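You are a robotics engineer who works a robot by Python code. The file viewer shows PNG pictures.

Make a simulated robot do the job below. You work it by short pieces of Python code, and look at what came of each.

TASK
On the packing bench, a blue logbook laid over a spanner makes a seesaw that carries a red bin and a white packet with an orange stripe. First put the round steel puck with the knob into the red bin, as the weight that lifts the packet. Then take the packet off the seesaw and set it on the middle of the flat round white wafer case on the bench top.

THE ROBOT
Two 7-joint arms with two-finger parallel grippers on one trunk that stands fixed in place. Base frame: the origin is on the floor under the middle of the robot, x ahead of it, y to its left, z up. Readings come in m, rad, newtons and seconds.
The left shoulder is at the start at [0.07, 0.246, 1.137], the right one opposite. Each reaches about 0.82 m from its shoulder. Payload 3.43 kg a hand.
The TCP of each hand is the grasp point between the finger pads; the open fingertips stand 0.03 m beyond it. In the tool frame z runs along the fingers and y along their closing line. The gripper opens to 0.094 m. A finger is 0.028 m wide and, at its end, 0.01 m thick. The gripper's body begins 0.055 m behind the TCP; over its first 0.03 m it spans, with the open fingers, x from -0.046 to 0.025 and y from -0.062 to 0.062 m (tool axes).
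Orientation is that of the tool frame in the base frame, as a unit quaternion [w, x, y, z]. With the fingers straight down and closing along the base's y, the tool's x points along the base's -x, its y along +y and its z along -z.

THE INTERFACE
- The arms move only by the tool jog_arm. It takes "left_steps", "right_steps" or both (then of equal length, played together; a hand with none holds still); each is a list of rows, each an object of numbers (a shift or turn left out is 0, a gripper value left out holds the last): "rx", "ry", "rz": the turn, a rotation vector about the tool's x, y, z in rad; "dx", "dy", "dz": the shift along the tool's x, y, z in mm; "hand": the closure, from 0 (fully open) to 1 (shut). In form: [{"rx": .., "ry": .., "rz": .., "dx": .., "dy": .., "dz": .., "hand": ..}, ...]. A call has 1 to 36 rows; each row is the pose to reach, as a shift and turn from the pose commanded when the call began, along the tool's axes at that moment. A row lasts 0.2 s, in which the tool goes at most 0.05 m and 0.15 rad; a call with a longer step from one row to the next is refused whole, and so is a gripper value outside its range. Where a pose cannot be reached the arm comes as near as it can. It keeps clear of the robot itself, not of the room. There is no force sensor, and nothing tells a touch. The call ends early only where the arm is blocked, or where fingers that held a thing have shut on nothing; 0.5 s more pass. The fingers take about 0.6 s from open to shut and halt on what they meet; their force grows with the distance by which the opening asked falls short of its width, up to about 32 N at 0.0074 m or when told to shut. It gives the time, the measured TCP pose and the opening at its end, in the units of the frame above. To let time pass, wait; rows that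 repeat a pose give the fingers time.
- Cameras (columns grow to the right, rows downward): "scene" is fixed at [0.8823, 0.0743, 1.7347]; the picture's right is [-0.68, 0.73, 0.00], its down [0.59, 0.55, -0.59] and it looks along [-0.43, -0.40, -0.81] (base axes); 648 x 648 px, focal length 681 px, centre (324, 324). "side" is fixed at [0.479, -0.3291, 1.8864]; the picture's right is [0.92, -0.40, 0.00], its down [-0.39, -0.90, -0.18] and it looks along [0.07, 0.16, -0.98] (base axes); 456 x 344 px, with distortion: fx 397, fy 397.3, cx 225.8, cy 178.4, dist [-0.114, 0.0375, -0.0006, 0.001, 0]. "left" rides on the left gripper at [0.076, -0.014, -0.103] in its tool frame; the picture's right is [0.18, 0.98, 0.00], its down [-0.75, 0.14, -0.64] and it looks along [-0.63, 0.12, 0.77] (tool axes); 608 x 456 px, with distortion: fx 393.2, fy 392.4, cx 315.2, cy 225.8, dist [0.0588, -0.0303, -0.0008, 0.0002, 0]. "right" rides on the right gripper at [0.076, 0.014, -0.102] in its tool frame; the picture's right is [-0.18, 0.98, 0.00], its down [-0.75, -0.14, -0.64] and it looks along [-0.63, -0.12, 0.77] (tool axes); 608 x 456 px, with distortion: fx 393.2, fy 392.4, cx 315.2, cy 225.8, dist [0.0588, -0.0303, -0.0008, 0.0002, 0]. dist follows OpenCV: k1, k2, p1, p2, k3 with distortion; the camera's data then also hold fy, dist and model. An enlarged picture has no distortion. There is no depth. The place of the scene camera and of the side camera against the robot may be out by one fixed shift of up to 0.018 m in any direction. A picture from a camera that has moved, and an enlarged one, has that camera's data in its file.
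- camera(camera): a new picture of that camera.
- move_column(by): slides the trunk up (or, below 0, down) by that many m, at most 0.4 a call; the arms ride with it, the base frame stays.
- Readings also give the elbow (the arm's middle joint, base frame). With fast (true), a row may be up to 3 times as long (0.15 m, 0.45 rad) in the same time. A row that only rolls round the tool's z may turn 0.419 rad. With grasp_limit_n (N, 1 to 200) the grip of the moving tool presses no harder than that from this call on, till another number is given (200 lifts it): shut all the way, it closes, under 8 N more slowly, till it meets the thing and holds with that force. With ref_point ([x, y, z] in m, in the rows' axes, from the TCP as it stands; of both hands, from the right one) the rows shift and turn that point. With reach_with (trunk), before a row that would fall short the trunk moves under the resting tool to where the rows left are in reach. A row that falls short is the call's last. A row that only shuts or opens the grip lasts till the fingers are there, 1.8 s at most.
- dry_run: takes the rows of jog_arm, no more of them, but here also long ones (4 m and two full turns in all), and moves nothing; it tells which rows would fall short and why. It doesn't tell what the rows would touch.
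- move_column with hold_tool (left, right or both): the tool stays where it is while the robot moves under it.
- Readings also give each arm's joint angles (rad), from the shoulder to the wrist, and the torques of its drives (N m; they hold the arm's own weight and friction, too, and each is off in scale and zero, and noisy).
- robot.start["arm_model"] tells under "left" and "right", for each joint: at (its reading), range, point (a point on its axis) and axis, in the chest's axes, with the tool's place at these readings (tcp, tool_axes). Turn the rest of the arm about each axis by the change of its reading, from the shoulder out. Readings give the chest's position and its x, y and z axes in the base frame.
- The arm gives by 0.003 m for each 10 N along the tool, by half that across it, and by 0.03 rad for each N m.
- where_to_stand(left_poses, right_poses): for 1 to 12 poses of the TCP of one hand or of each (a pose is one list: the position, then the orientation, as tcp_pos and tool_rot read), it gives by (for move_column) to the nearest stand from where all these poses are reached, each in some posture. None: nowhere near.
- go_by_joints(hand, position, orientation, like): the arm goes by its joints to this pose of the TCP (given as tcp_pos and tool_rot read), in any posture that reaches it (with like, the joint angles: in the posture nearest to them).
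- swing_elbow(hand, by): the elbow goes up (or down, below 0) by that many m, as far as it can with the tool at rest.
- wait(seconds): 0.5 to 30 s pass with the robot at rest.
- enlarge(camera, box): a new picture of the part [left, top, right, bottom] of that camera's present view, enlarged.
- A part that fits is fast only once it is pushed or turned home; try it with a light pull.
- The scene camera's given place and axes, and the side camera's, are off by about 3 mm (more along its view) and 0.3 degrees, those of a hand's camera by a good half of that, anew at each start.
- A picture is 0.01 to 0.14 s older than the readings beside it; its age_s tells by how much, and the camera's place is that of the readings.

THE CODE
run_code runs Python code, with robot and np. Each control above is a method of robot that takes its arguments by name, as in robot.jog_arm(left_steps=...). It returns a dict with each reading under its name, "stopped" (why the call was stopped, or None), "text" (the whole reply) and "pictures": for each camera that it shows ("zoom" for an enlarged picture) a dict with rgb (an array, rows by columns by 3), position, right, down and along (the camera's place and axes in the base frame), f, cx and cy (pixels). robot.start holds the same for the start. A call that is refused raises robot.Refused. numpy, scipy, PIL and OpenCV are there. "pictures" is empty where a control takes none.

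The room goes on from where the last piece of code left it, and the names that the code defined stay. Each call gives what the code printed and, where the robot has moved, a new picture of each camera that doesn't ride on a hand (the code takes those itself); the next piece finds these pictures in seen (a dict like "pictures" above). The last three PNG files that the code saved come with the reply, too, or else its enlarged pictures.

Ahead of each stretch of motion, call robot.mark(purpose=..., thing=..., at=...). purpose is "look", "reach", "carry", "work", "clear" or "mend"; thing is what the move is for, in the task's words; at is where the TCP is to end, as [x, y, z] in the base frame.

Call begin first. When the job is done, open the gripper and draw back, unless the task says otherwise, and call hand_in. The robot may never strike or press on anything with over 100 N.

Request:
begin()

```text
The code runs in /workdir/runs/start0.
time: 0.0
left_tcp_pos: [0.4231, -0.0026, 1.2027]
left_tool_rot: [0.0, -0.001, 1.0, 0.001]
left_finger_gap: 0.0939
left_joint angles: [2.623, 0.169, 1.045, 1.478, 0.058, -1.848, 1.574]
left_joint torques: [14.43, 3.34, 5.4, -5.65, -0.06, -0.05, -0.11]
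left_elbow: [0.2254, 0.2723, 1.3826]
right_tcp_pos: [0.3692, -0.4476, 1.2542]
right_tool_rot: [0.0, -0.001, 1.0, 0.0]
right_finger_gap: 0.094
right_joint angles: [2.96, -0.229, -0.859, 1.623, 0.902, -1.911, -0.232]
right_joint torques: [9.21, -4.17, -1.7, -7.57, 0.09, -0.1, 0.24]
right_elbow: [0.1408, -0.1998, 1.4168]
trunk travel left (down, up): [-0.717, 0.123]
chest position: [0.001, -0.0005, 1.1373]
chest axes: [[1.0, 0.0004, -0.0001], [-0.0004, 1.0, 0.0001], [0.0001, -0.0001, 1.0]]
at 0 s; pictures: scene, side
```

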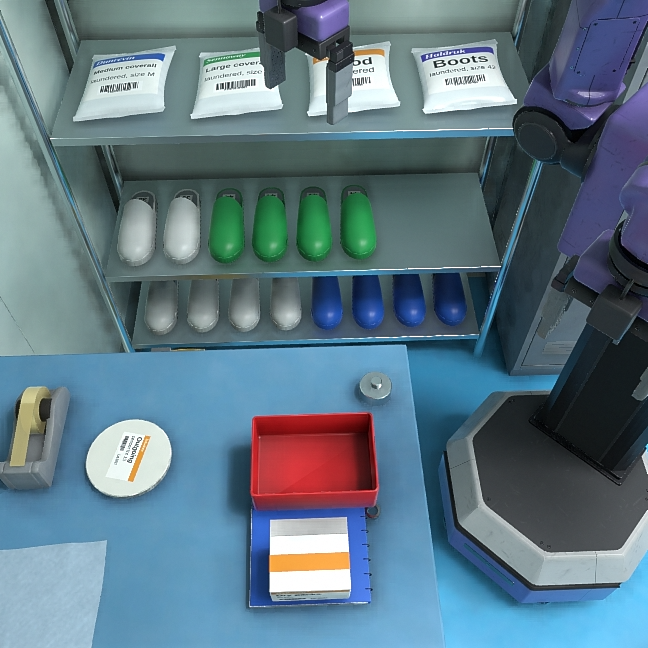

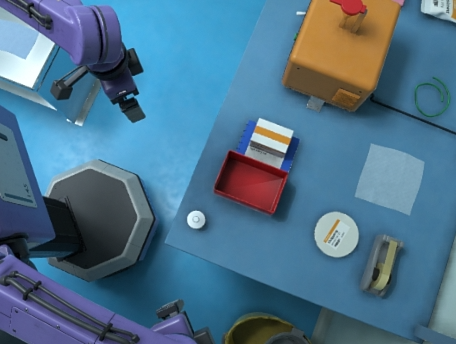

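```python
print(robot.start.keys())
print(robot.start['arm_model'])
for k,p in robot.start['pictures'].items():
    print(k,{a:b for a,b in p.items() if a!='rgb'})
z1=robot.enlarge(camera='scene',box=[220,390,420,620])
z2=robot.enlarge(camera='side',box=[170,100,320,250])
z3=robot.enlarge(camera='scene',box=[340,355,410,425])
for z in (z1,z2,z3):
    print({a:b for a,b in z['pictures']['zoom'].items() if a!='rgb'}, z['pictures']['zoom']['rgb'].shape)
```

```text
dict_keys(['stopped', 'text', 'time', 'left_tcp_pos', 'left_tool_rot', 'left_finger_gap', 'left_joint angles', 'left_joint torques', 'left_elbow', 'right_tcp_pos', 'right_tool_rot', 'right_finger_gap', 'right_joint angles', 'right_joint torques', 'right_elbow', 'trunk travel left (down, up)', 'chest position', 'chest axes', 'pictures', 'arm_model'])
{'left': {'at': [2.62288, 0.16965, 1.0451, 1.47917, 0.05794, -1.849, 1.57394], 'range': [[-1.15192, 2.96706], [-0.40143, 2.56563], [-2.56563, 2.56563], [0.03491, 2.51327], [-2.86234, 2.86234], [-2.86234, 2.86234], [-3.00197, 3.00197]], 'point': [[0.0699, 0.1772, 0.0001], [0.0699, 0.2464, 0.0001], [0.1123, 0.2611, 0.0744], [0.2264, 0.27, 0.2443], [0.2984, 0.1881, 0.2653], [0.4237, -0.0015, 0.2555], [0.4237, -0.0015, 0.2005]], 'axis': [[0.0, -1.0, 0.0001], [-0.8685, 0.0, 0.4957], [-0.4886, -0.1689, -0.856], [0.7093, 0.4945, -0.5024], [-0.5507, 0.8336, 0.043], [-0.8665, 0.0018, 0.4992], [-0.0012, 0.0007, 1.0]], 'slides': [False, False, False, False, False, False, False], 'tcp': [0.4239, -0.0016, 0.0655], 'tool_axes': [[-1.0, -0.0015, -0.0012], [-0.0015, 1.0, -0.0007], [0.0012, -0.0007, -1.0]]}, 'right': {'at': [2.96008, -0.22916, -0.85957, 1.62368, 0.90181, -1.91131, -0.23126], 'range': [[-1.15192, 2.96706], [-0.40143, 2.56563], [-2.56563, 2.56563], [0.03491, 2.51327],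 [-2.86234, 2.86234], [-2.86234, 2.86234], [-3.00197, 3.00197]], 'point': [[0.0699, -0.177, 0.0001], [0.0699, -0.2462, 0.0001], [0.0851, -0.2264, 0.0833], [0.1407, -0.2022, 0.279], [0.2179, -0.2768, 0.3075], [0.3687, -0.4471, 0.3077], [0.3687, -0.4471, 0.2527]], 'axis': [[0.0, -1.0, 0.0001], [0.9836, 0.0, -0.1804], [0.1757, 0.2273, 0.9578], [0.7184, 0.6357, -0.2826], [0.6629, -0.7487, 0.0008], [-0.1976, -0.8436, -0.4993], [-0.0002, -0.001, -1.0]], 'slides': [False, False, False, False, False, False, False], 'tcp': [0.3687, -0.4473, 0.1177], 'tool_axes': [[-1.0, -0.0012, 0.0002], [-0.0012, 1.0, -0.001], [-0.0002, -0.001, -1.0]]}}
scene {'position': array([0.8823, 0.0743, 1.7347]), 'right': array([-0.6824,  0.731 ,  0.    ]), 'down': array([ 0.5885,  0.5494, -0.5932]), 'along': array([-0.4336, -0.4048, -0.805 ]), 'f': 680.8, 'cx': 324.0, 'cy': 324.0, 'age_s': 0.026}
right {'position': array([ 0.2927, -0.4347,  1.3579]), 'right': array([ 0.1825,  0.9832, -0.0027]), 'down': array([ 0.7546, -0.1382,  0.6415]), 'along': array([ 0.6303, -0.1191, -0.7672]), 'f': 393.2, 'cx': 315.2, 'cy': 225.8, 'fy': 392.4, 'dist': array([ 0.0588, -0.0303, -0.0008,  0.0002,  0.    ]), 'model': 'radial', 'age_s': 0.016}
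left {'position': array([ 0.3485, -0.0164,  1.3063]), 'right': array([-1.860e-01,  9.826e-01,  3.000e-04]), 'down': array([0.7534, 0.1425, 0.6419]), 'along': array([ 0.6306,  0.1196, -0.7668]), 'f': 393.2, 'cx': 315.2, 'cy': 225.8, 'fy': 392.4, 'dist': array([ 0.0588, -0.0303, -0.0008,  0.0002,  0.    ]), 'model': 'radial', 'age_s': 0.017}
side {'position': array([ 0.479 , -0.3291,  1.8864]), 'right': array([ 0.9177, -0.3974,  0.    ]), 'down': array([-0.391 , -0.9029, -0.1787]), 'along': array([ 0.071 ,  0.164 , -0.9839]), 'f': 397.0, 'cx': 225.8, 'cy': 178.4, 'fy': 397.3, 'dist': array([-0.114 ,  0.0375, -0.0006,  0.001 ,  0.    ]), 'model': 'radial', 'age_s': 0.046}
{'position': array([0.8823, 0.0743, 1.7347]), 'right': array([-0.6824,  0.731 ,  0.    ]), 'down': array([ 0.5885,  0.5494, -0.5932]), 'along': array([-0.4336, -0.4048, -0.805 ]), 'f': 1918.2, 'cx': 335.3, 'cy': -185.9, 'age_s': 0.026} (648, 648, 3)
{'position': array([ 0.479 , -0.3291,  1.8864]), 'right': array([ 0.9177, -0.3974,  0.    ]), 'down': array([-0.391 , -0.9029, -0.1787]), 'along': array([ 0.071 ,  0.164 , -0.9839]), 'f': 909.4, 'cx': 183.3, 'cy': 181.2, 'age_s': 0.046} (347, 456, 3)
{'position': array([0.8823, 0.0743, 1.7347]), 'right': array([-0.6824,  0.731 ,  0.    ]), 'down': array([ 0.5885,  0.5494, -0.5932]), 'along': array([-0.4336, -0.4048, -0.805 ]), 'f': 6302.5, 'cx': -148.1, 'cy': -287.0, 'age_s': 0.026} (648, 648, 3)
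at 0 s; pictures: 002_zoom.png, 003_zoom.png, 004_zoom.png
```

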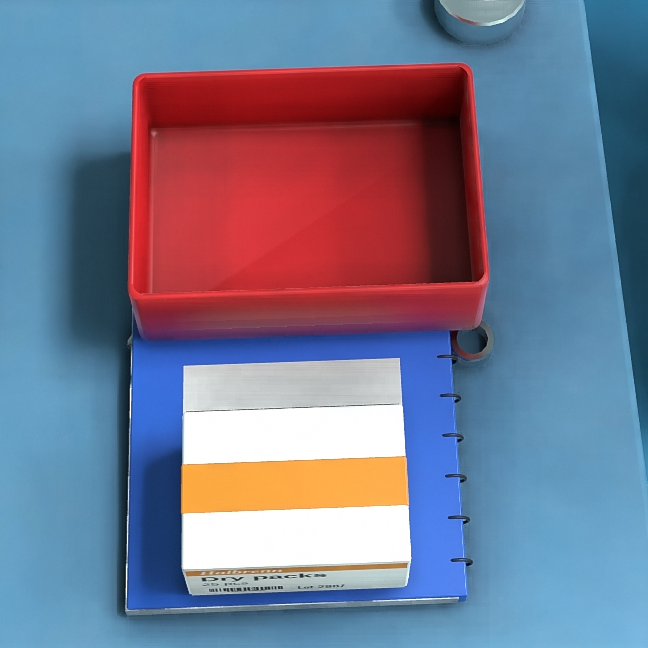

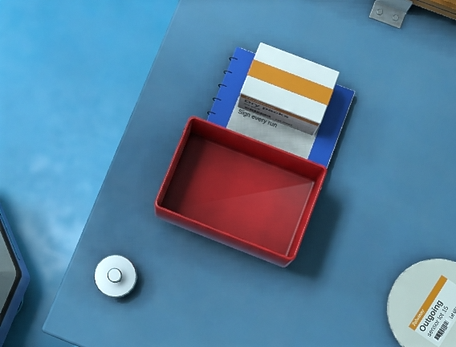

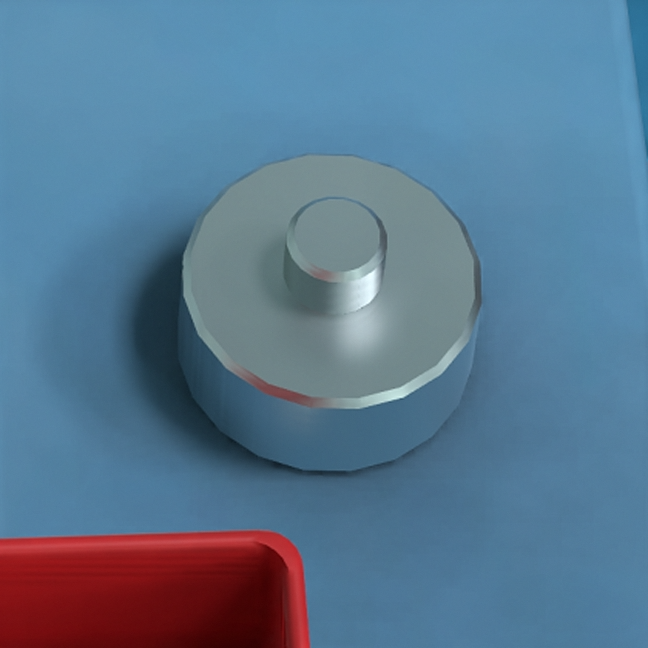

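```python
from PIL import Image
import cv2
for k in ('left','right'):
    Image.fromarray(robot.start['pictures'][k]['rgb']).resize((1216,912),Image.LANCZOS).save(k+'0.png')
z4=robot.enlarge(camera='side',box=[205,110,315,220])
print({a:b for a,b in z4['pictures']['zoom'].items() if a!='rgb'})
Image.fromarray(z4['pictures']['zoom']['rgb']).resize((456*2,z4['pictures']['zoom']['rgb'].shape[0]*2),Image.LANCZOS).save('z4.png')
```

```text
{'position': array([ 0.479 , -0.3291,  1.8864]), 'right': array([ 0.9177, -0.3974,  0.    ]), 'down': array([-0.391 , -0.9029, -0.1787]), 'along': array([ 0.071 ,  0.164 , -0.9839]), 'f': 1242.8, 'cx': 119.8, 'cy': 215.7, 'age_s': 0.046}
at 0 s; pictures: left0.png, right0.png, z4.png
```

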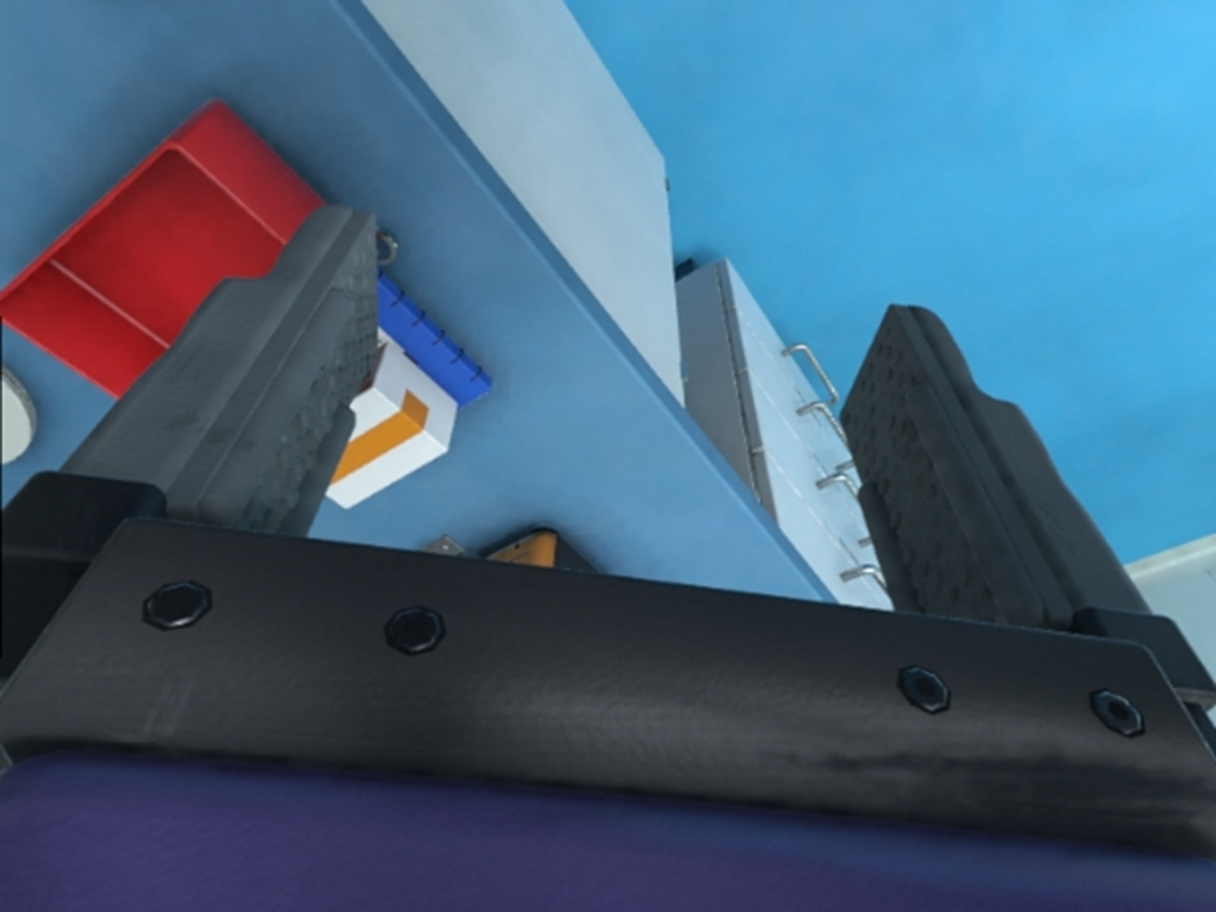

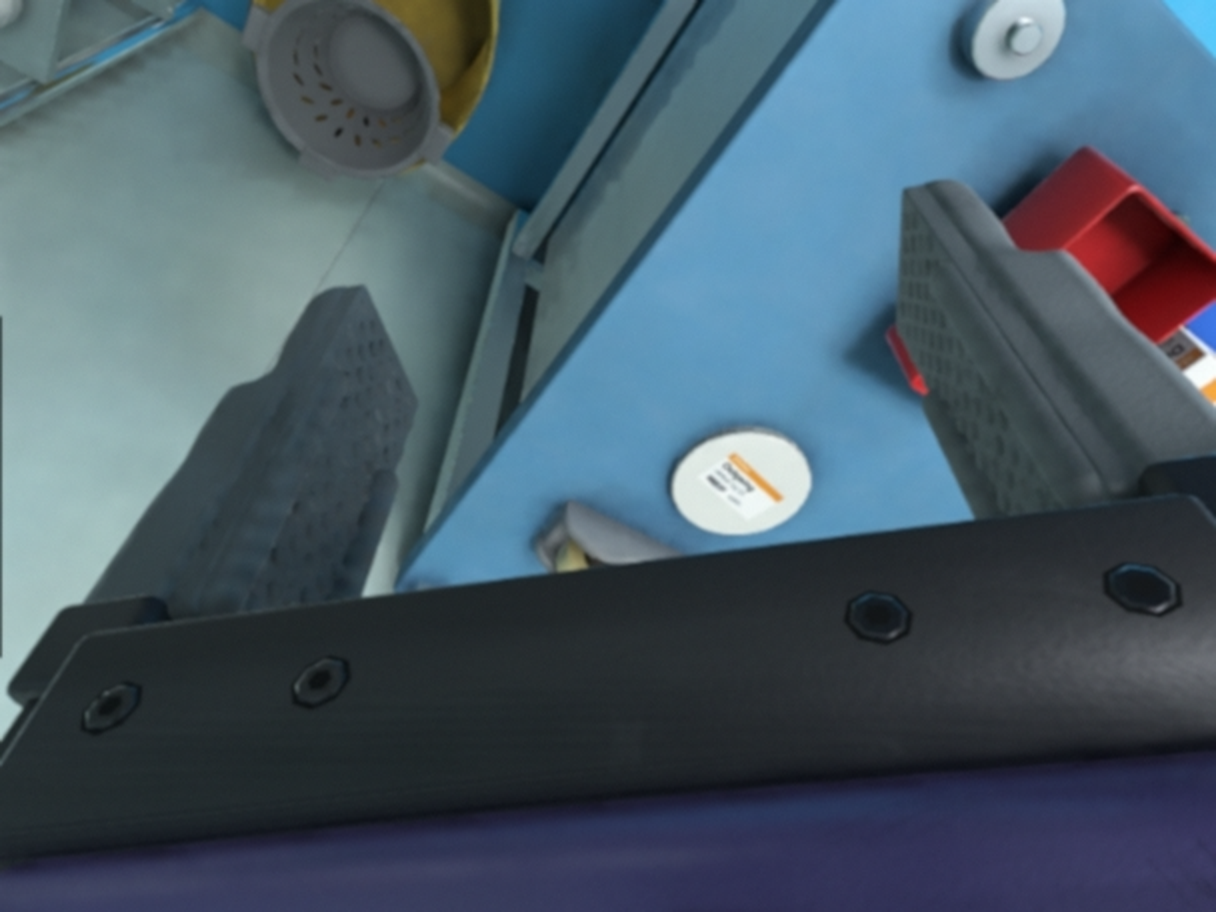

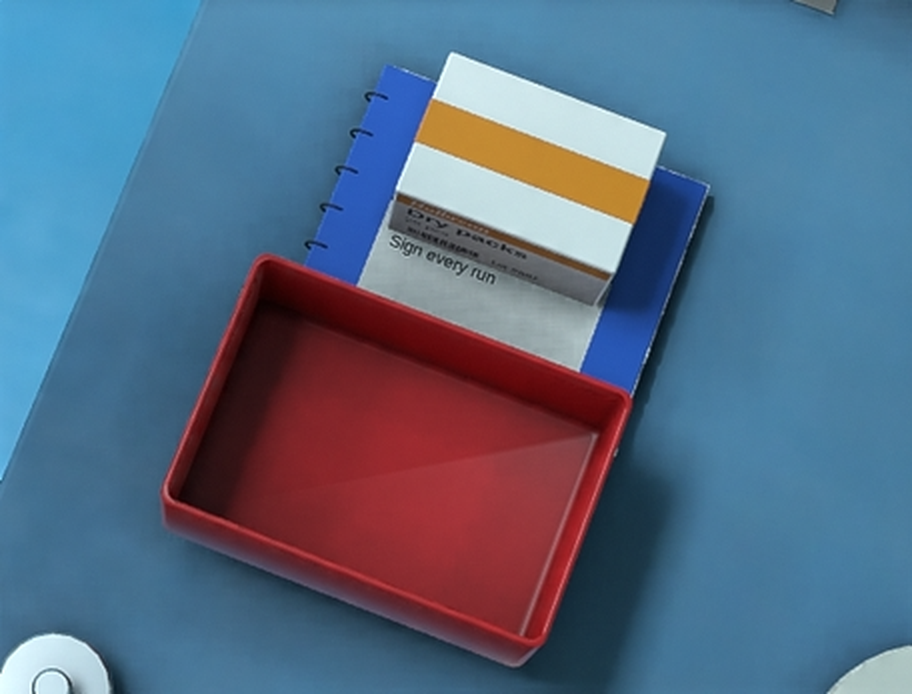

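```python
def ray(p,u,v):
    fy=p.get('fy',p['f'])
    if 'dist' in p:
        K=np.array([[p['f'],0,p['cx']],[0,fy,p['cy']],[0,0,1]])
        x,y=cv2.undistortPoints(np.array([[[u,v]]],float),K,np.array(p['dist']))[0,0]
    else:
        x=(u-p['cx'])/p['f'];y=(v-p['cy'])/fy
    d=np.array(p['along'])+x*np.array(p['right'])+y*np.array(p['down'])
    return np.array(p['position']),d/np.linalg.norm(d)
def proj(p,X):
    X=np.atleast_2d(X)-p['position']
    c=np.stack([X@p['right'],X@p['down'],X@p['along']],1)
    K=np.array([[p['f'],0,p['cx']],[0,p.get('fy',p['f']),p['cy']],[0,0,1]])
    uv,_=cv2.projectPoints(c,np.zeros(3),np.zeros(3),K,np.array(p.get('dist',np.zeros(5)),float))
    return uv[:,0]
def tri(*rs):
    A=np.zeros((3,3));b=np.zeros(3)
    for o,d in rs:
        M=np.eye(3)-np.outer(d,d);A+=M;b+=M@o
    X=np.linalg.solve(A,b)
    return X.round(4),[round(float(np.linalg.norm(np.cross(X-o,d))),4) for o,d in rs]
def onz(r,z):
    o,d=r;return o+d*(z-o[2])/d[2]
P0=robot.start['pictures'];Z1=z1['pictures']['zoom'];Z2=z2['pictures']['zoom'];Z3=z3['pictures']['zoom'];Z4=z4['pictures']['zoom']
pts={'bin_a':((134,75),(540,645)),'bin_b':((470,65),(165,497)),'bin_c':((488,282),(260,256)),'bin_d':((130,296),(632,396)),
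'pk_a':((183,411),(614,273)),'pk_b':((402,404),(397,191)),'pk_c':((411,562),(451,52)),'pk_d':((181,569),(666,133)),
'book_c':((466,595),(387,65)),'book_d':((126,610),(711,186))}
for k,(a,b) in pts.items():
    print(k,tri(ray(Z1,*a),ray(Z4,b[0]/2,b[1]/2)))
print('knob',tri(ray(Z3,336,236),ray(Z2,114.5,275)),tri(ray(Z3,336,236),ray(Z2,114.5,275),ray(P0['right'],1025/2,37/2)))
print('wafer',tri(ray(P0['scene'],128.5,457),ray(P0['side'],337,234)),tri(ray(P0['scene'],128.5,457),ray(P0['side'],337,234),ray(P0['right'],741/2,482/2)))
print('corner',tri(ray(P0['scene'],406,345),ray(P0['side'],165,242)))
print('pk_c',tri(ray(Z1,411,562),ray(Z4,451/2,26),ray(P0['left'],447/2,449/2)))
print('pk_d',tri(ray(Z1,181,569),ray(Z4,333,133/2),ray(P0['left'],346/2,508/2)))
print('book_c',tri(ray(Z1,466,595),ray(Z4,387/2,65/2),ray(P0['left'],492/2,386/2)))
z5=robot.enlarge(camera='scene',box=[70,400,190,520]);z6=robot.enlarge(camera='side',box=[165,195,229,243]);z7=robot.enlarge(camera='right',box=[460,0,560,75])
```

```text
bin_a (array([ 0.6234, -0.2942,  0.9278]), [0.0029, 0.0029])
bin_b (array([ 0.5118, -0.1824,  0.928 ]), [0.001, 0.001])
bin_c (array([ 0.5857, -0.107 ,  0.92  ]), [0.0016, 0.0016])
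bin_d (array([ 0.6989, -0.2184,  0.9202]), [0.0025, 0.0025])
pk_a (array([ 0.7165, -0.168 ,  0.9074]), [0.0024, 0.0024])
pk_b (array([ 0.6494, -0.101 ,  0.9066]), [0.0016, 0.0016])
pk_c (array([ 0.6952, -0.0545,  0.9014]), [0.0018, 0.0018])
pk_d (array([ 0.7625, -0.1221,  0.9024]), [0.0027, 0.0027])
book_c (array([ 0.6781, -0.0351,  0.8521]), [0.002, 0.002])
book_d (array([ 0.7843, -0.14  ,  0.8514]), [0.0019, 0.0019])
knob (array([ 0.4414, -0.2289,  0.8762]), [0.0021, 0.0021]) (array([ 0.4396, -0.2331,  0.865 ]), [0.0023, 0.0069, 0.0066])
wafer (array([ 0.763 , -0.4089,  0.8538]), [0.0028, 0.0028]) (array([ 0.7642, -0.4164,  0.8446]), [0.0006, 0.0086, 0.009])
corner (array([ 0.3431, -0.2484,  0.845 ]), [0.0019, 0.0019])
pk_c (array([ 0.6945, -0.061 ,  0.9101]), [0.0075, 0.0059, 0.0116])
pk_d (array([ 0.7608, -0.1276,  0.9107]), [0.0071, 0.0062, 0.0109])
book_c (array([ 0.6775, -0.0411,  0.8579]), [0.0062, 0.006, 0.0107])
at 0 s; pictures: 006_zoom.png, 007_zoom.png, 008_zoom.png
```

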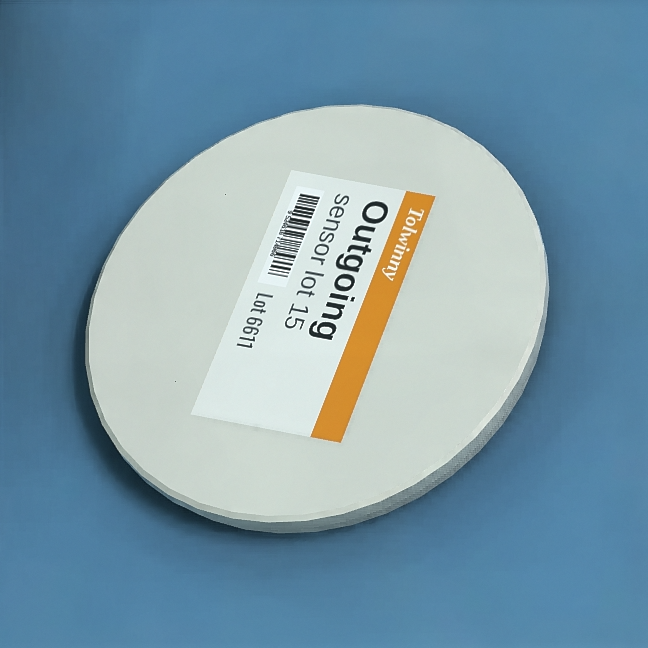

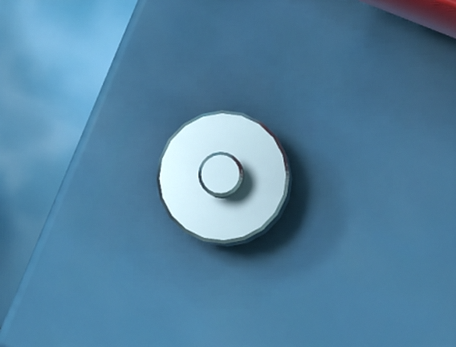

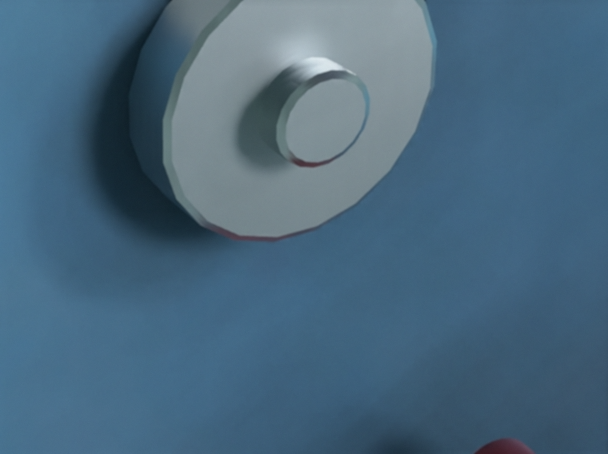

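```python
Z5=z5['pictures']['zoom'];Z6=z6['pictures']['zoom'];Z7=z7['pictures']['zoom']
Z8=robot.enlarge(camera='left',box=[0,35,300,260])['pictures']['zoom']
Z9=robot.enlarge(camera='right',box=[320,200,420,275])['pictures']['zoom']
Z10=robot.enlarge(camera='side',box=[300,206,376,263])['pictures']['zoom']
def up(p,name,s=2):
    im=Image.fromarray(p['rgb']);im.resize((im.width*s,im.height*s),Image.LANCZOS).save(name)
up(Z8,'a.png');up(Z9,'b.png');up(Z10,'c.png')
```

```text
at 0 s; pictures: a.png, b.png, c.png
```

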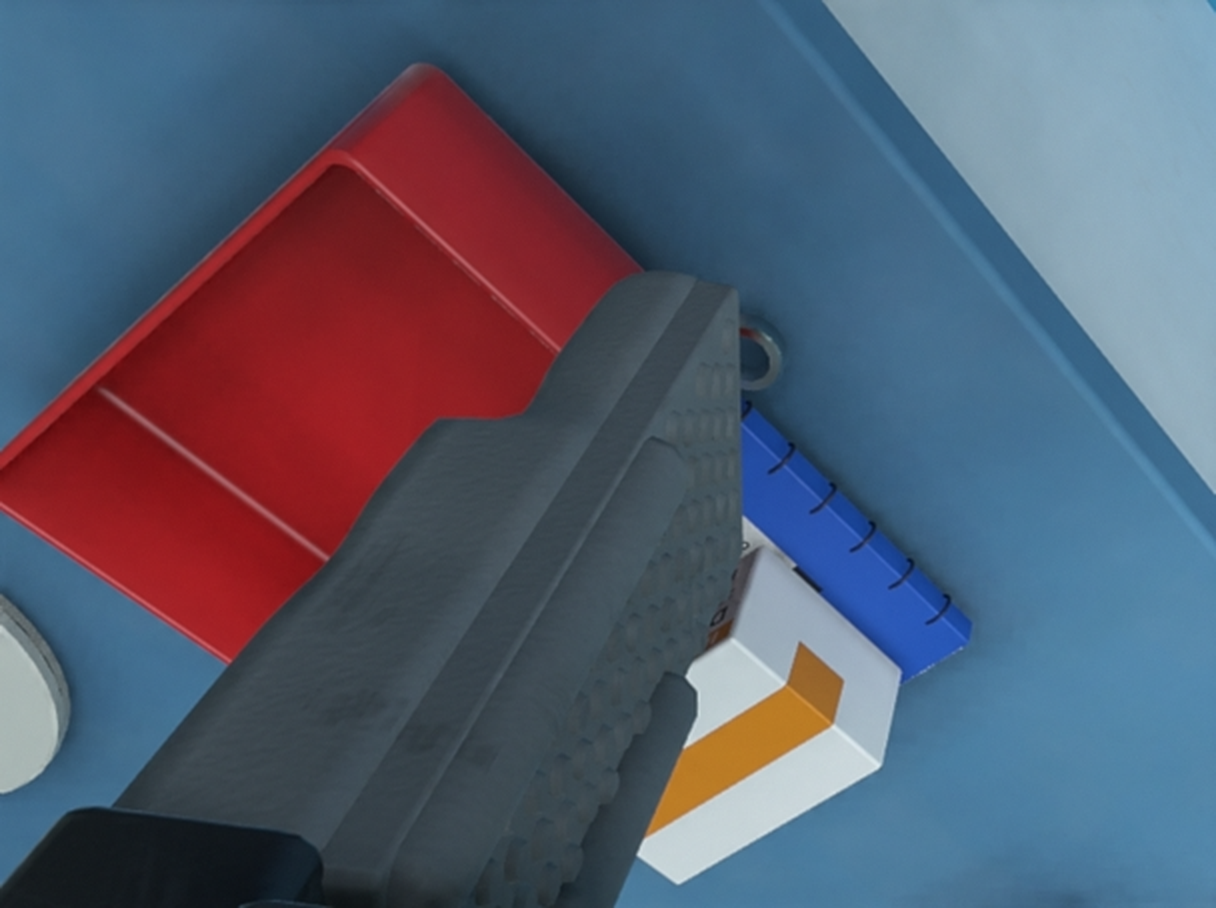

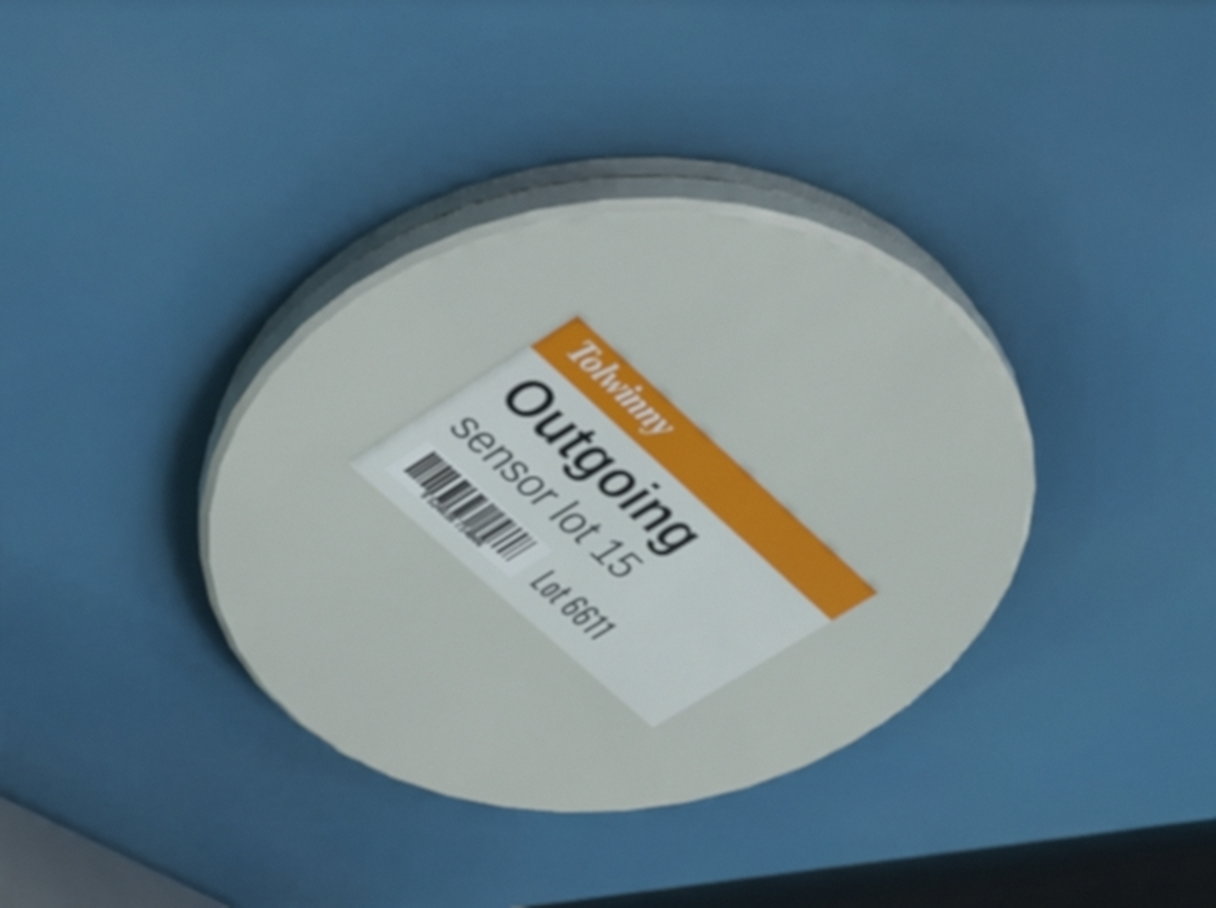

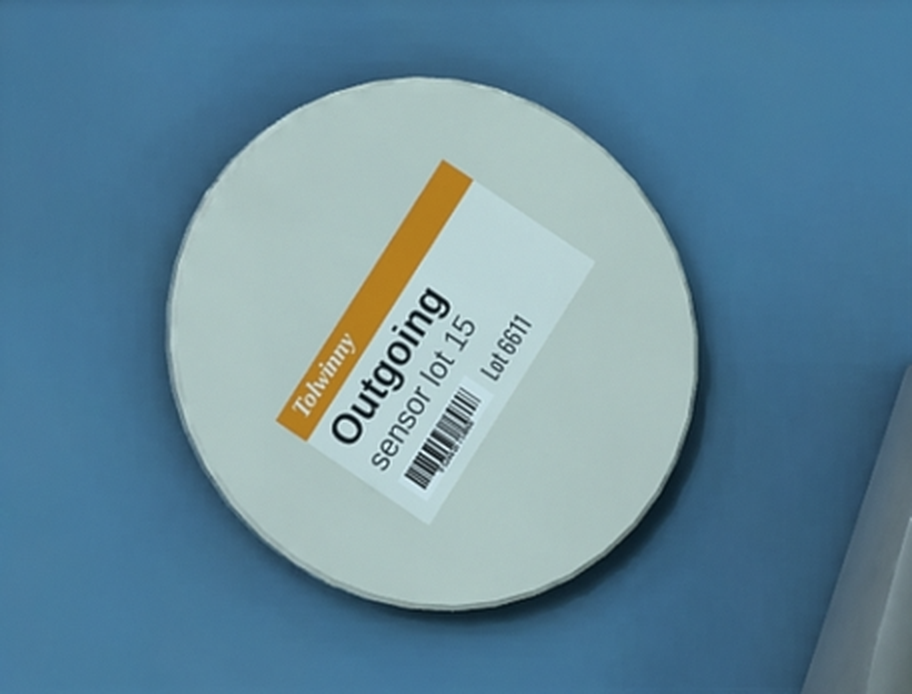

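```python
from scipy.optimize import least_squares
from scipy.spatial.transform import Rotation as Rot, Slerp
def h(u,v): return (u/2-.25,v/2-.25)
obs={
'pk_a':[('scene',Z1,(183,411)),('side',Z4,h(614,273))],
'pk_b':[('scene',Z1,(402,404)),('side',Z4,h(397,191)),('left',Z8,h(730,637))],
'pk_c':[('scene',Z1,(411,562)),('side',Z4,h(451,52)),('left',Z8,h(881,767))],
'pk_d':[('scene',Z1,(181,569)),('side',Z4,h(666,133)),('left',Z8,h(678,884))],
'pk_c_low':[('scene',Z1,(408,587)),('left',Z8,h(901,669))],
'pk_b_low':[('side',Z4,h(388,226)),('left',Z8,h(760,545))],
'st_b':[('scene',Z1,(405.5,456.5)),('side',Z4,h(415,144)),('left',Z8,h(786,685))],
'st_c':[('scene',Z1,(408,505.5)),('side',Z4,h(432,100)),('left',Z8,h(833,724))],
'book_c':[('scene',Z1,(466,595)),('side',Z4,h(387,65)),('left',Z8,h(968,641))],
'book_d':[('scene',Z1,(126,610)),('side',Z4,h(711,186))],
'ring':[('scene',Z1,(473,340)),('left',Z8,h(750,357))],
'knob':[('scene',Z3,(336.5,235)),('side',Z6,(220.5,174.5)),('right',Z7,(326,120))],
'l1':[('scene',Z5,(435,195)),('side',Z10,h(275,422)),('right',Z9,h(578,316))],
'l2':[('scene',Z5,(341,442.5)),('side',Z10,h(442,159)),('right',Z9,h(877,593))],
'l3':[('scene',Z5,(191,414)),('side',Z10,h(595,263)),('right',Z9,h(654,727))],
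'l4':[('scene',Z5,(292,169.5)),('side',Z10,h(429,524)),('right',Z9,h(350,462))],
'bin_a':[('scene',Z1,(136,76)),('side',Z4,h(539,644))],
'bin_b':[('scene',Z1,(469,66)),('side',Z4,h(167,496)),('left',Z8,h(337,156))],
'bin_c':[('scene',Z1,(485,282)),('side',Z4,h(262,258))],
'bin_d':[('scene',Z1,(132,295)),('side',Z4,h(629,397))],
}
cams=['scene','side','left','right']
def corr(c,p,th):
    i=cams.index(c);q=dict(p)
    dp=th[3+6*i:6+6*i];dr=th[6+6*i:9+6*i]
    B=np.stack([p['right'],p['down'],p['along']],1)
    B2=B@Rot.from_rotvec(dr).as_matrix()
    q['position']=p['position']+B@dp+(th[:3] if i<2 else 0)
    q['right'],q['down'],q['along']=B2.T
    return q
def BA():
    names=list(obs)
    X0=np.array([tri(*[ray(p,*uv) for c,p,uv in obs[n]])[0] for n in names])
    sig=np.array([.01]*3+([.002,.002,.004]+[.004]*3)*2+([.0012,.0012,.002]+[.0025]*3)*2)
    def res(x):
        th=x[:27];X=x[27:].reshape(-1,3);r=list(th/sig)
        for n,Xi in zip(names,X):
            for c,p,uv in obs[n]:
                q=corr(c,p,th);d=np.linalg.norm(Xi-q['position'])
                r+=list((proj(q,Xi)[0]-uv)/p['f']*d/(.0012 if n.startswith(('bin','ring')) else .0005))
        return np.array(r)
    s=least_squares(res,np.r_[np.zeros(27),X0.ravel()],x_scale=1e-3)
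    C=np.linalg.inv(s.jac.T@s.jac);sd=np.sqrt(np.diag(C))[27:].reshape(-1,3)
    X=dict(zip(names,s.x[27:].reshape(-1,3)))
    print(s.cost,s.x[:27].round(4))
    for n,e in zip(names,sd):print(n,X[n].round(4),e.round(4))
    return s.x[:27],X
TH,X=BA()
```

```text
12.39659615313153 [-0.0014 -0.0153  0.0044  0.0003 -0.0001  0.0041  0.0011  0.0015  0.0016
  0.0007 -0.0001 -0.0037 -0.0016  0.0014  0.0013  0.0004 -0.0006 -0.0012
  0.0004  0.0008  0.0008  0.0001  0.0006  0.0015 -0.0015  0.0002  0.0003]
pk_a [ 0.7145 -0.1846  0.9153] [0.0025 0.0014 0.0029]
pk_b [ 0.6478 -0.1178  0.9145] [0.0023 0.0014 0.0028]
pk_c [ 0.6936 -0.0717  0.9107] [0.0024 0.0015 0.0028]
pk_d [ 0.7604 -0.1389  0.91  ] [0.0027 0.0015 0.0028]
pk_c_low [ 0.6914 -0.0736  0.8612] [0.0025 0.0016 0.0031]
pk_b_low [ 0.6461 -0.1197  0.8669] [0.0023 0.0015 0.0032]
st_b [ 0.6633 -0.1018  0.9133] [0.0023 0.0015 0.0028]
st_c [ 0.6776 -0.0875  0.9119] [0.0024 0.0015 0.0028]
book_c [ 0.6763 -0.0523  0.8603] [0.0024 0.0016 0.0031]
book_d [ 0.7819 -0.1569  0.8603] [0.0028 0.0015 0.0033]
ring [ 0.5857 -0.1251  0.8572] [0.0022 0.0017 0.0037]
knob [ 0.4394 -0.2453  0.8814] [0.0016 0.0014 0.0031]
l1 [ 0.7189 -0.4279  0.8613] [0.0026 0.0018 0.0032]
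l2 [ 0.7788 -0.3906  0.8609] [0.0028 0.0017 0.0032]
l3 [ 0.7999 -0.4247  0.8609] [0.0029 0.0018 0.0032]
l4 [ 0.7401 -0.4617  0.861 ] [0.0027 0.0019 0.0032]
bin_a [ 0.6211 -0.3099  0.9334] [0.0023 0.0017 0.0037]
bin_b [ 0.5115 -0.1984  0.9348] [0.0018 0.0016 0.003 ]
bin_c [ 0.5849 -0.1246  0.9266] [0.0022 0.0016 0.0037]
bin_d [ 0.6958 -0.2348  0.9269] [0.0026 0.0016 0.0037]
at 0 s; pictures: none, as the robot has not moved
```

```python
S=lambda p:corr('scene',p,TH); D=lambda p:corr('side',p,TH)
k=X['knob']
def circ(c,r,n=60):
    a=np.linspace(0,2*np.pi,n);return np.c_[c[0]+r*np.cos(a),c[1]+r*np.sin(a),np.full(n,c[2])]
def draw(p,curves,name,s=1):
    im=cv2.resize(p['rgb'].copy(),None,fx=s,fy=s,interpolation=cv2.INTER_CUBIC)
    for c in curves:
        uv=(proj(p,c)+.5)*s-.5
        cv2.polylines(im,[(uv*16).astype(np.int32)],False,(255,255,0),1,cv2.LINE_AA,4)
    Image.fromarray(im).save(name)
q=S(Z3)
for dz in (0,.008,.01,.012,.03,.032,.034):
    for r in ((.008,) if dz<.02 else ())+((.024,.025) if dz>0 else ()):
        uv=proj(q,circ(k-[0,0,dz],r));print(dz,r,uv.min(0).round(0),uv.max(0).round(0))
u=X['pk_c']+X['pk_d']-X['pk_a']-X['pk_b'];u[2]=0;u/=np.linalg.norm(u);w=np.array([-u[1],u[0],0])
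print(np.degrees(np.arctan2(u[1],u[0])))
bc=sum(X['bin_'+c] for c in 'abcd')/4;print(bc)
for n in X: print(n,((X[n]-bc)@u).round(4),((X[n]-bc)@w).round(4),X[n][2].round(4))
wc=sum(X['l'+c] for c in '1234')/4;print(wc)
draw(S(Z5),[circ(wc,.056),circ(wc-[0,0,.012],.056)],'a.png')
draw(corr('right',Z9,TH),[circ(wc,.056),circ(wc-[0,0,.012],.056)],'b.png')
draw(q,[circ(k,.008),circ(k-[0,0,.01],.024),circ(k-[0,0,.032],.024)],'c.png')
```

```text
0 0.008 [288. 193.] [388. 278.]
0.008 0.008 [285. 219.] [385. 305.]
0.008 0.024 [185. 135.] [485. 392.]
0.008 0.025 [178. 130.] [491. 398.]
0.01 0.008 [284. 226.] [384. 311.]
0.01 0.024 [184. 142.] [484. 398.]
0.01 0.025 [178. 137.] [490. 404.]
0.012 0.008 [283. 232.] [383. 318.]
0.012 0.024 [184. 148.] [483. 405.]
0.012 0.025 [177. 143.] [489. 410.]
0.03 0.024 [179. 207.] [474. 462.]
0.03 0.025 [173. 202.] [480. 467.]
0.032 0.024 [178. 214.] [473. 468.]
0.032 0.025 [172. 208.] [479. 473.]
0.034 0.024 [178. 220.] [472. 474.]
0.034 0.025 [172. 215.] [478. 480.]
45.04877531573403
[ 0.60332346 -0.21689901  0.93042873]
pk_a 0.1014 -0.0559 0.9153
pk_b 0.1016 0.0386 0.9145
pk_c 0.1665 0.0387 0.9107
pk_d 0.1662 -0.056 0.91
pk_c_low 0.1636 0.039 0.8612
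pk_b_low 0.099 0.0384 0.8669
st_b 0.1238 0.0388 0.9133
st_c 0.144 0.0389 0.9119
book_c 0.1681 0.0646 0.8603
book_d 0.1686 -0.084 0.8603
ring 0.0525 0.0773 0.8572
knob -0.1359 0.096 0.8814
l1 -0.0676 -0.2308 0.8613
l2 0.001 -0.2469 0.8609
l3 -0.0082 -0.2859 0.8609
l4 -0.0766 -0.2697 0.861
bin_a -0.0532 -0.0783 0.9334
bin_b -0.0518 0.0781 0.9348
bin_c 0.0523 0.0783 0.9266
bin_d 0.0527 -0.0781 0.9269
[ 0.75941411 -0.4262166   0.86101888]
at 0 s; pictures: a.png, b.png, c.png
```

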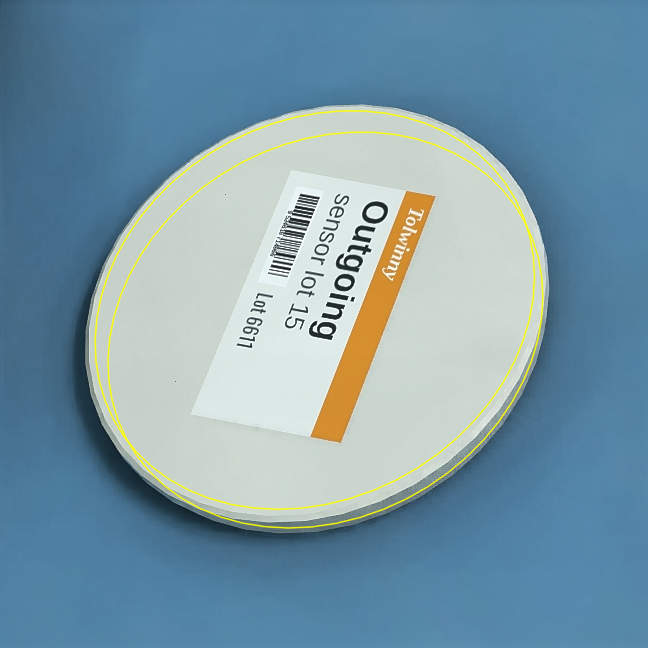

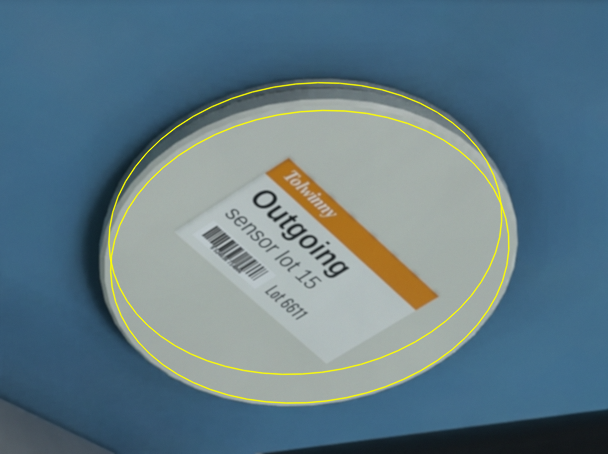

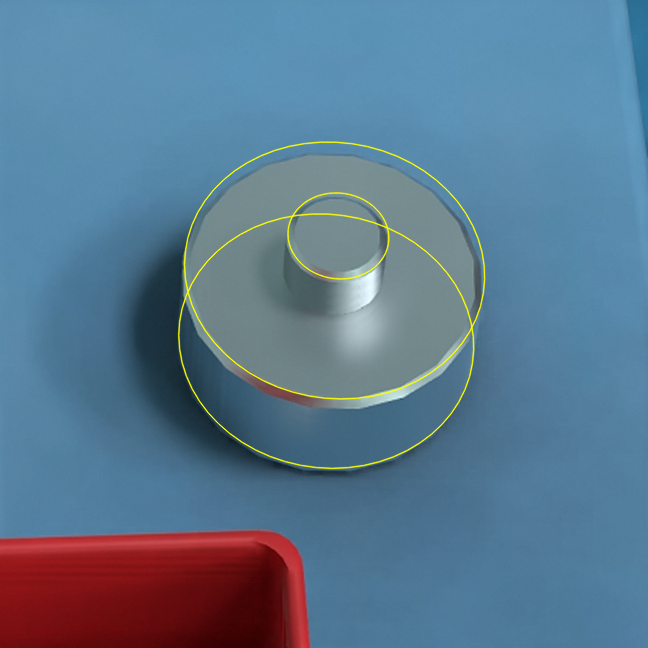

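```python
R0=np.diag([-1.,1,-1])
def Rt(yaw,tilt=0,roll=0):
    return Rot.from_euler('z',yaw,degrees=True).as_matrix()@Rot.from_euler('x',roll,degrees=True).as_matrix()@Rot.from_euler('y',-tilt,degrees=True).as_matrix()@R0
def quat(R):
    q=Rot.from_matrix(R).as_quat();return [float(q[3]),*map(float,q[:3])]
def mat(q): return Rot.from_quat([*q[1:],q[0]]).as_matrix()
AM=robot.start['arm_model']['right']
def fk(q,chest=np.array([0.001,-0.0005,1.1373]),AM=AM):
    R=np.eye(3);t=np.zeros(3);ps=[]
    for qi,a,p,ax in zip(q,AM['at'],AM['point'],AM['axis']):
        p=np.array(p);ps.append(R@p+t+chest)
        r=Rot.from_rotvec(np.array(ax)/np.linalg.norm(ax)*(qi-a)).as_matrix()
        t=R@(p-r@p)+t;R=R@r
    return R@AM['tcp']+t+chest,R@np.array(AM['tool_axes']).T,np.array(ps)
lo,hi=np.array(AM['range']).T
def ik(p,R,q0,chest=np.array([0.001,-0.0005,1.1373])):
    def f(q):
        a,b,_=fk(q,chest);return np.r_[(a-p)*10,Rot.from_matrix(b@R.T).as_rotvec()*2,(q-q0)*.02]
    s=least_squares(f,np.clip(q0,lo+1e-4,hi-1e-4),bounds=(lo,hi));return s.x,np.linalg.norm(s.fun[:6])
def follow(q,poses,n=12):
    p0,Ra,_=fk(q)
    for name,p,R in poses:
        sl=Slerp([0,1],Rot.from_matrix([Ra,R]));em=0
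        for s in np.linspace(0,1,n)[1:]:
            q,e=ik(p0+(p-p0)*s,sl(s).as_matrix(),q);em=max(e,em)
        ps=fk(q)[2]
        print(name,q.round(2),round(em,3),'elbow',ps[3].round(3),'wrist',ps[5].round(3));p0=p;Ra=R
    return q
pk=np.array([0.698,-0.134,0.915]);pb=bc-0.012*u;pb[2]=.902
q0=np.array(robot.start['right_joint angles'])
for tilt in (30,35,40,45):
  for flip in (0,1):
    F=Rot.from_euler('z',180*flip,degrees=True).as_matrix()
    print(tilt,flip)
    poses=[('puck',np.array([.4394,-.2453,.883]),Rt(45)),('bin',pb,Rt(45)),('pk',pk,Rt(-45,tilt)@F),('wf',wc+[0,0,.04],Rt(-15,tilt)@F)]
    follow(q0,poses)
    print(robot.where_to_stand(right_poses=[[*map(float,p),*quat(R)] for n,p,R in poses])['text'])
```

```text
30 0
puck [ 2.49 -0.39 -0.19  2.06  0.99 -0.71 -1.22] 0.0 elbow [ 0.257 -0.141  1.335] wrist [ 0.439 -0.245  1.073]
bin [ 2.16 -0.35 -0.35  1.34  0.91 -1.11 -0.78] 0.0 elbow [ 0.316 -0.158  1.267] wrist [ 0.595 -0.225  1.092]
pk [ 1.96 -0.4  -0.11  0.87 -0.03 -1.01  1.59] 0.0 elbow [ 0.33  -0.136  1.211] wrist [ 0.631 -0.067  1.08 ]
wf [ 1.7   0.33  0.25  0.47 -0.15 -0.84  0.33] 0.0 elbow [ 0.349 -0.332  1.146] wrist [ 0.668 -0.402  1.066]
by: None
30 1
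puck [ 2.49 -0.39 -0.19  2.06  0.99 -0.71 -1.22] 0.0 elbow [ 0.257 -0.141  1.335] wrist [ 0.439 -0.245  1.073]
bin [ 2.16 -0.35 -0.35  1.34  0.91 -1.11 -0.78] 0.0 elbow [ 0.316 -0.158  1.267] wrist [ 0.595 -0.225  1.092]
pk [ 1.96 -0.4  -0.11  0.87 -0.03 -1.01 -1.55] 0.0 elbow [ 0.33  -0.136  1.211] wrist [ 0.631 -0.067  1.08 ]
wf [ 1.7   0.33  0.25  0.47 -0.15 -0.84 -2.81] 0.0 elbow [ 0.349 -0.332  1.146] wrist [ 0.668 -0.402  1.066]
by: None
35 0
puck [ 2.49 -0.39 -0.19  2.06  0.99 -0.71 -1.22] 0.0 elbow [ 0.257 -0.141  1.335] wrist [ 0.439 -0.245  1.073]
bin [ 2.16 -0.35 -0.35  1.34  0.91 -1.11 -0.78] 0.0 elbow [ 0.316 -0.158  1.267] wrist [ 0.595 -0.225  1.092]
pk [ 1.98 -0.4  -0.05  0.92 -0.24 -0.97  1.72] 0.0 elbow [ 0.328 -0.135  1.215] wrist [ 0.621 -0.057  1.071]
wf [ 1.79  0.4   0.34  0.69 -0.46 -0.64  0.43] 0.0 elbow [ 0.341 -0.349  1.169] wrist [ 0.654 -0.398  1.057]
by: None
35 1
puck [ 2.49 -0.39 -0.19  2.06  0.99 -0.71 -1.22] 0.0 elbow [ 0.257 -0.141  1.335] wrist [ 0.439 -0.245  1.073]
bin [ 2.16 -0.35 -0.35  1.34  0.91 -1.11 -0.78] 0.0 elbow [ 0.316 -0.158  1.267] wrist [ 0.595 -0.225  1.092]
pk [ 1.98 -0.4  -0.05  0.92 -0.24 -0.97 -1.42] 0.0 elbow [ 0.328 -0.135  1.215] wrist [ 0.621 -0.057  1.071]
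wf [ 1.79  0.4   0.34  0.68 -0.46 -0.64 -2.72] 0.0 elbow [ 0.341 -0.349  1.169] wrist [ 0.654 -0.398  1.057]
by: None
40 0
puck [ 2.49 -0.39 -0.19  2.06  0.99 -0.71 -1.22] 0.0 elbow [ 0.257 -0.141  1.335] wrist [ 0.439 -0.245  1.073]
bin [ 2.16 -0.35 -0.35  1.34  0.91 -1.11 -0.78] 0.0 elbow [ 0.316 -0.158  1.267] wrist [ 0.595 -0.225  1.092]
pk [ 1.98 -0.4   0.    0.96 -0.43 -0.96  1.87] 0.0 elbow [ 0.327 -0.133  1.217] wrist [ 0.612 -0.048  1.061]
wf [ 1.83  0.45  0.38  0.82 -0.75 -0.48  0.58] 0.0 elbow [ 0.335 -0.362  1.18 ] wrist [ 0.641 -0.395  1.047]
by: -0.1
40 1
puck [ 2.49 -0.39 -0.19  2.06  0.99 -0.71 -1.22] 0.0 elbow [ 0.257 -0.141  1.335] wrist [ 0.439 -0.245  1.073]
bin [ 2.16 -0.35 -0.35  1.34  0.91 -1.11 -0.78] 0.0 elbow [ 0.316 -0.158  1.267] wrist [ 0.595 -0.225  1.092]
pk [ 1.98 -0.4   0.    0.96 -0.43 -0.96 -1.27] 0.0 elbow [ 0.327 -0.133  1.217] wrist [ 0.612 -0.048  1.061]
wf [ 1.83  0.45  0.38  0.82 -0.75 -0.48 -2.56] 0.0 elbow [ 0.335 -0.362  1.18 ] wrist [ 0.641 -0.395  1.047]
by: -0.1
45 0
puck [ 2.49 -0.39 -0.19  2.06  0.99 -0.71 -1.22] 0.0 elbow [ 0.257 -0.141  1.335] wrist [ 0.439 -0.245  1.073]
bin [ 2.16 -0.35 -0.35  1.34  0.91 -1.11 -0.78] 0.0 elbow [ 0.316 -0.158  1.267] wrist [ 0.595 -0.225  1.092]
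pk [ 1.98 -0.4   0.05  0.99 -0.61 -0.98  2.02] 0.001 elbow [ 0.327 -0.132  1.216] wrist [ 0.603 -0.039  1.049]
wf [ 1.87  0.46  0.34  0.92 -1.04 -0.34  0.81] 0.0 elbow [ 0.332 -0.366  1.188] wrist [ 0.63  -0.391  1.035]
by: -0.1
45 1
puck [ 2.49 -0.39 -0.19  2.06  0.99 -0.71 -1.22] 0.0 elbow [ 0.257 -0.141  1.335] wrist [ 0.439 -0.245  1.073]
bin [ 2.16 -0.35 -0.35  1.34  0.91 -1.11 -0.78] 0.0 elbow [ 0.316 -0.158  1.267] wrist [ 0.595 -0.225  1.092]
pk [ 1.98 -0.4   0.05  0.99 -0.61 -0.98 -1.12] 0.0 elbow [ 0.327 -0.132  1.216] wrist [ 0.603 -0.039  1.049]
wf [ 1.87  0.46  0.34  0.92 -1.04 -0.34 -2.34] 0.0 elbow [ 0.332 -0.366  1.188] wrist [ 0.63  -0.392  1.035]
by: -0.1
at 0 s; pictures: scene, side
```

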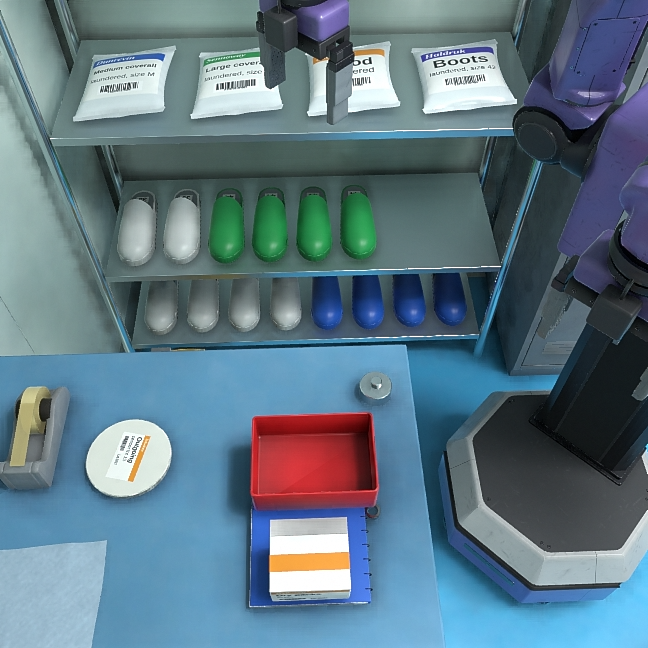

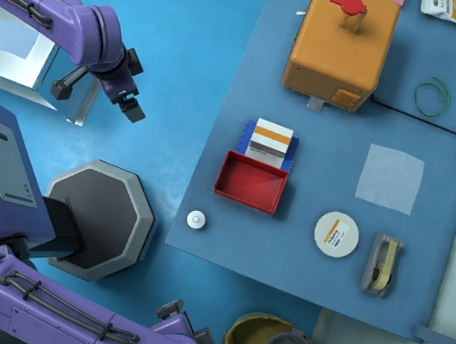

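```python
cmd_p=np.array(robot.start['right_tcp_pos']);cmd_R=mat(robot.start['right_tool_rot'])
def row(p,R,hand=None):
    d=cmd_R.T@(np.array(p)-cmd_p)*1000;r=Rot.from_matrix(cmd_R.T@R).as_rotvec()
    o=dict(zip(('dx','dy','dz','rx','ry','rz'),map(float,[*d,*r])))
    if hand is not None:o['hand']=float(hand)
    return o
pp=np.array([.4394,-.2453,.883]);Z=np.array([0,0,1.])
for tilt in (30,35,38,42):
    poses=[(pp+.1*Z,Rt(45)),(pp,Rt(45)),(pp+.11*Z,Rt(45)),(pb+.09*Z,Rt(45)),(pb,Rt(45)),(pb+.09*Z,Rt(45)),(pk+.08*Z,Rt(-45,tilt,4)),(pk,Rt(-45,tilt,4)),(pk+.08*Z,Rt(-45,tilt,4)),(wc+.12*Z,Rt(-15,tilt)),(wc+.04*Z,Rt(-15,tilt))]
    print(tilt,robot.dry_run(right_steps=[row(*a) for a in poses])['text'])
    print([robot.where_to_stand(right_poses=[[*map(float,p),*quat(R)]])['text'] for p,R in poses])
```

```text
30 right hand would fall short: row 1, 2, 3, 4, 7 (row 1: the arm would meet the robot's body; short by 0.254 m and 0.576 rad; another posture of the arm reaches the last pose; with reach_with the robot looks for a place from which the rows are in reach)
['by: 0.0', 'by: 0.0', 'by: 0.0', 'by: 0.0', 'by: 0.0', 'by: 0.0', 'by: 0.0', 'by: 0.0', 'by: 0.0', 'by: None', 'by: None']
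35 right hand would fall short: row 1, 2, 3, 4 (row 1: the arm would meet the robot's body; short by 0.254 m and 0.576 rad; another posture of the arm reaches the last pose; with reach_with the robot looks for a place from which the rows are in reach)
['by: 0.0', 'by: 0.0', 'by: 0.0', 'by: 0.0', 'by: 0.0', 'by: 0.0', 'by: 0.0', 'by: 0.0', 'by: 0.0', 'by: None', 'by: None']
38 right hand would fall short: row 1, 2, 3, 4, 7 (row 1: the arm would meet the robot's body; short by 0.254 m and 0.576 rad; another posture of the arm reaches the last pose; with reach_with the robot looks for a place from which the rows are in reach)
['by: 0.0', 'by: 0.0', 'by: 0.0', 'by: 0.0', 'by: 0.0', 'by: 0.0', 'by: 0.0', 'by: 0.0', 'by: 0.0', 'by: None', 'by: None']
42 right hand would fall short: row 1, 2, 3, 4 (row 1: the arm would meet the robot's body; short by 0.254 m and 0.576 rad; another posture of the arm reaches the last pose; with reach_with the robot looks for a place from which the rows are in reach)
['by: 0.0', 'by: 0.0', 'by: 0.0', 'by: 0.0', 'by: 0.0', 'by: 0.0', 'by: 0.0', 'by: -0.1', 'by: 0.0', 'by: 0.0', 'by: -0.1']
at 0 s; pictures: scene, side
```

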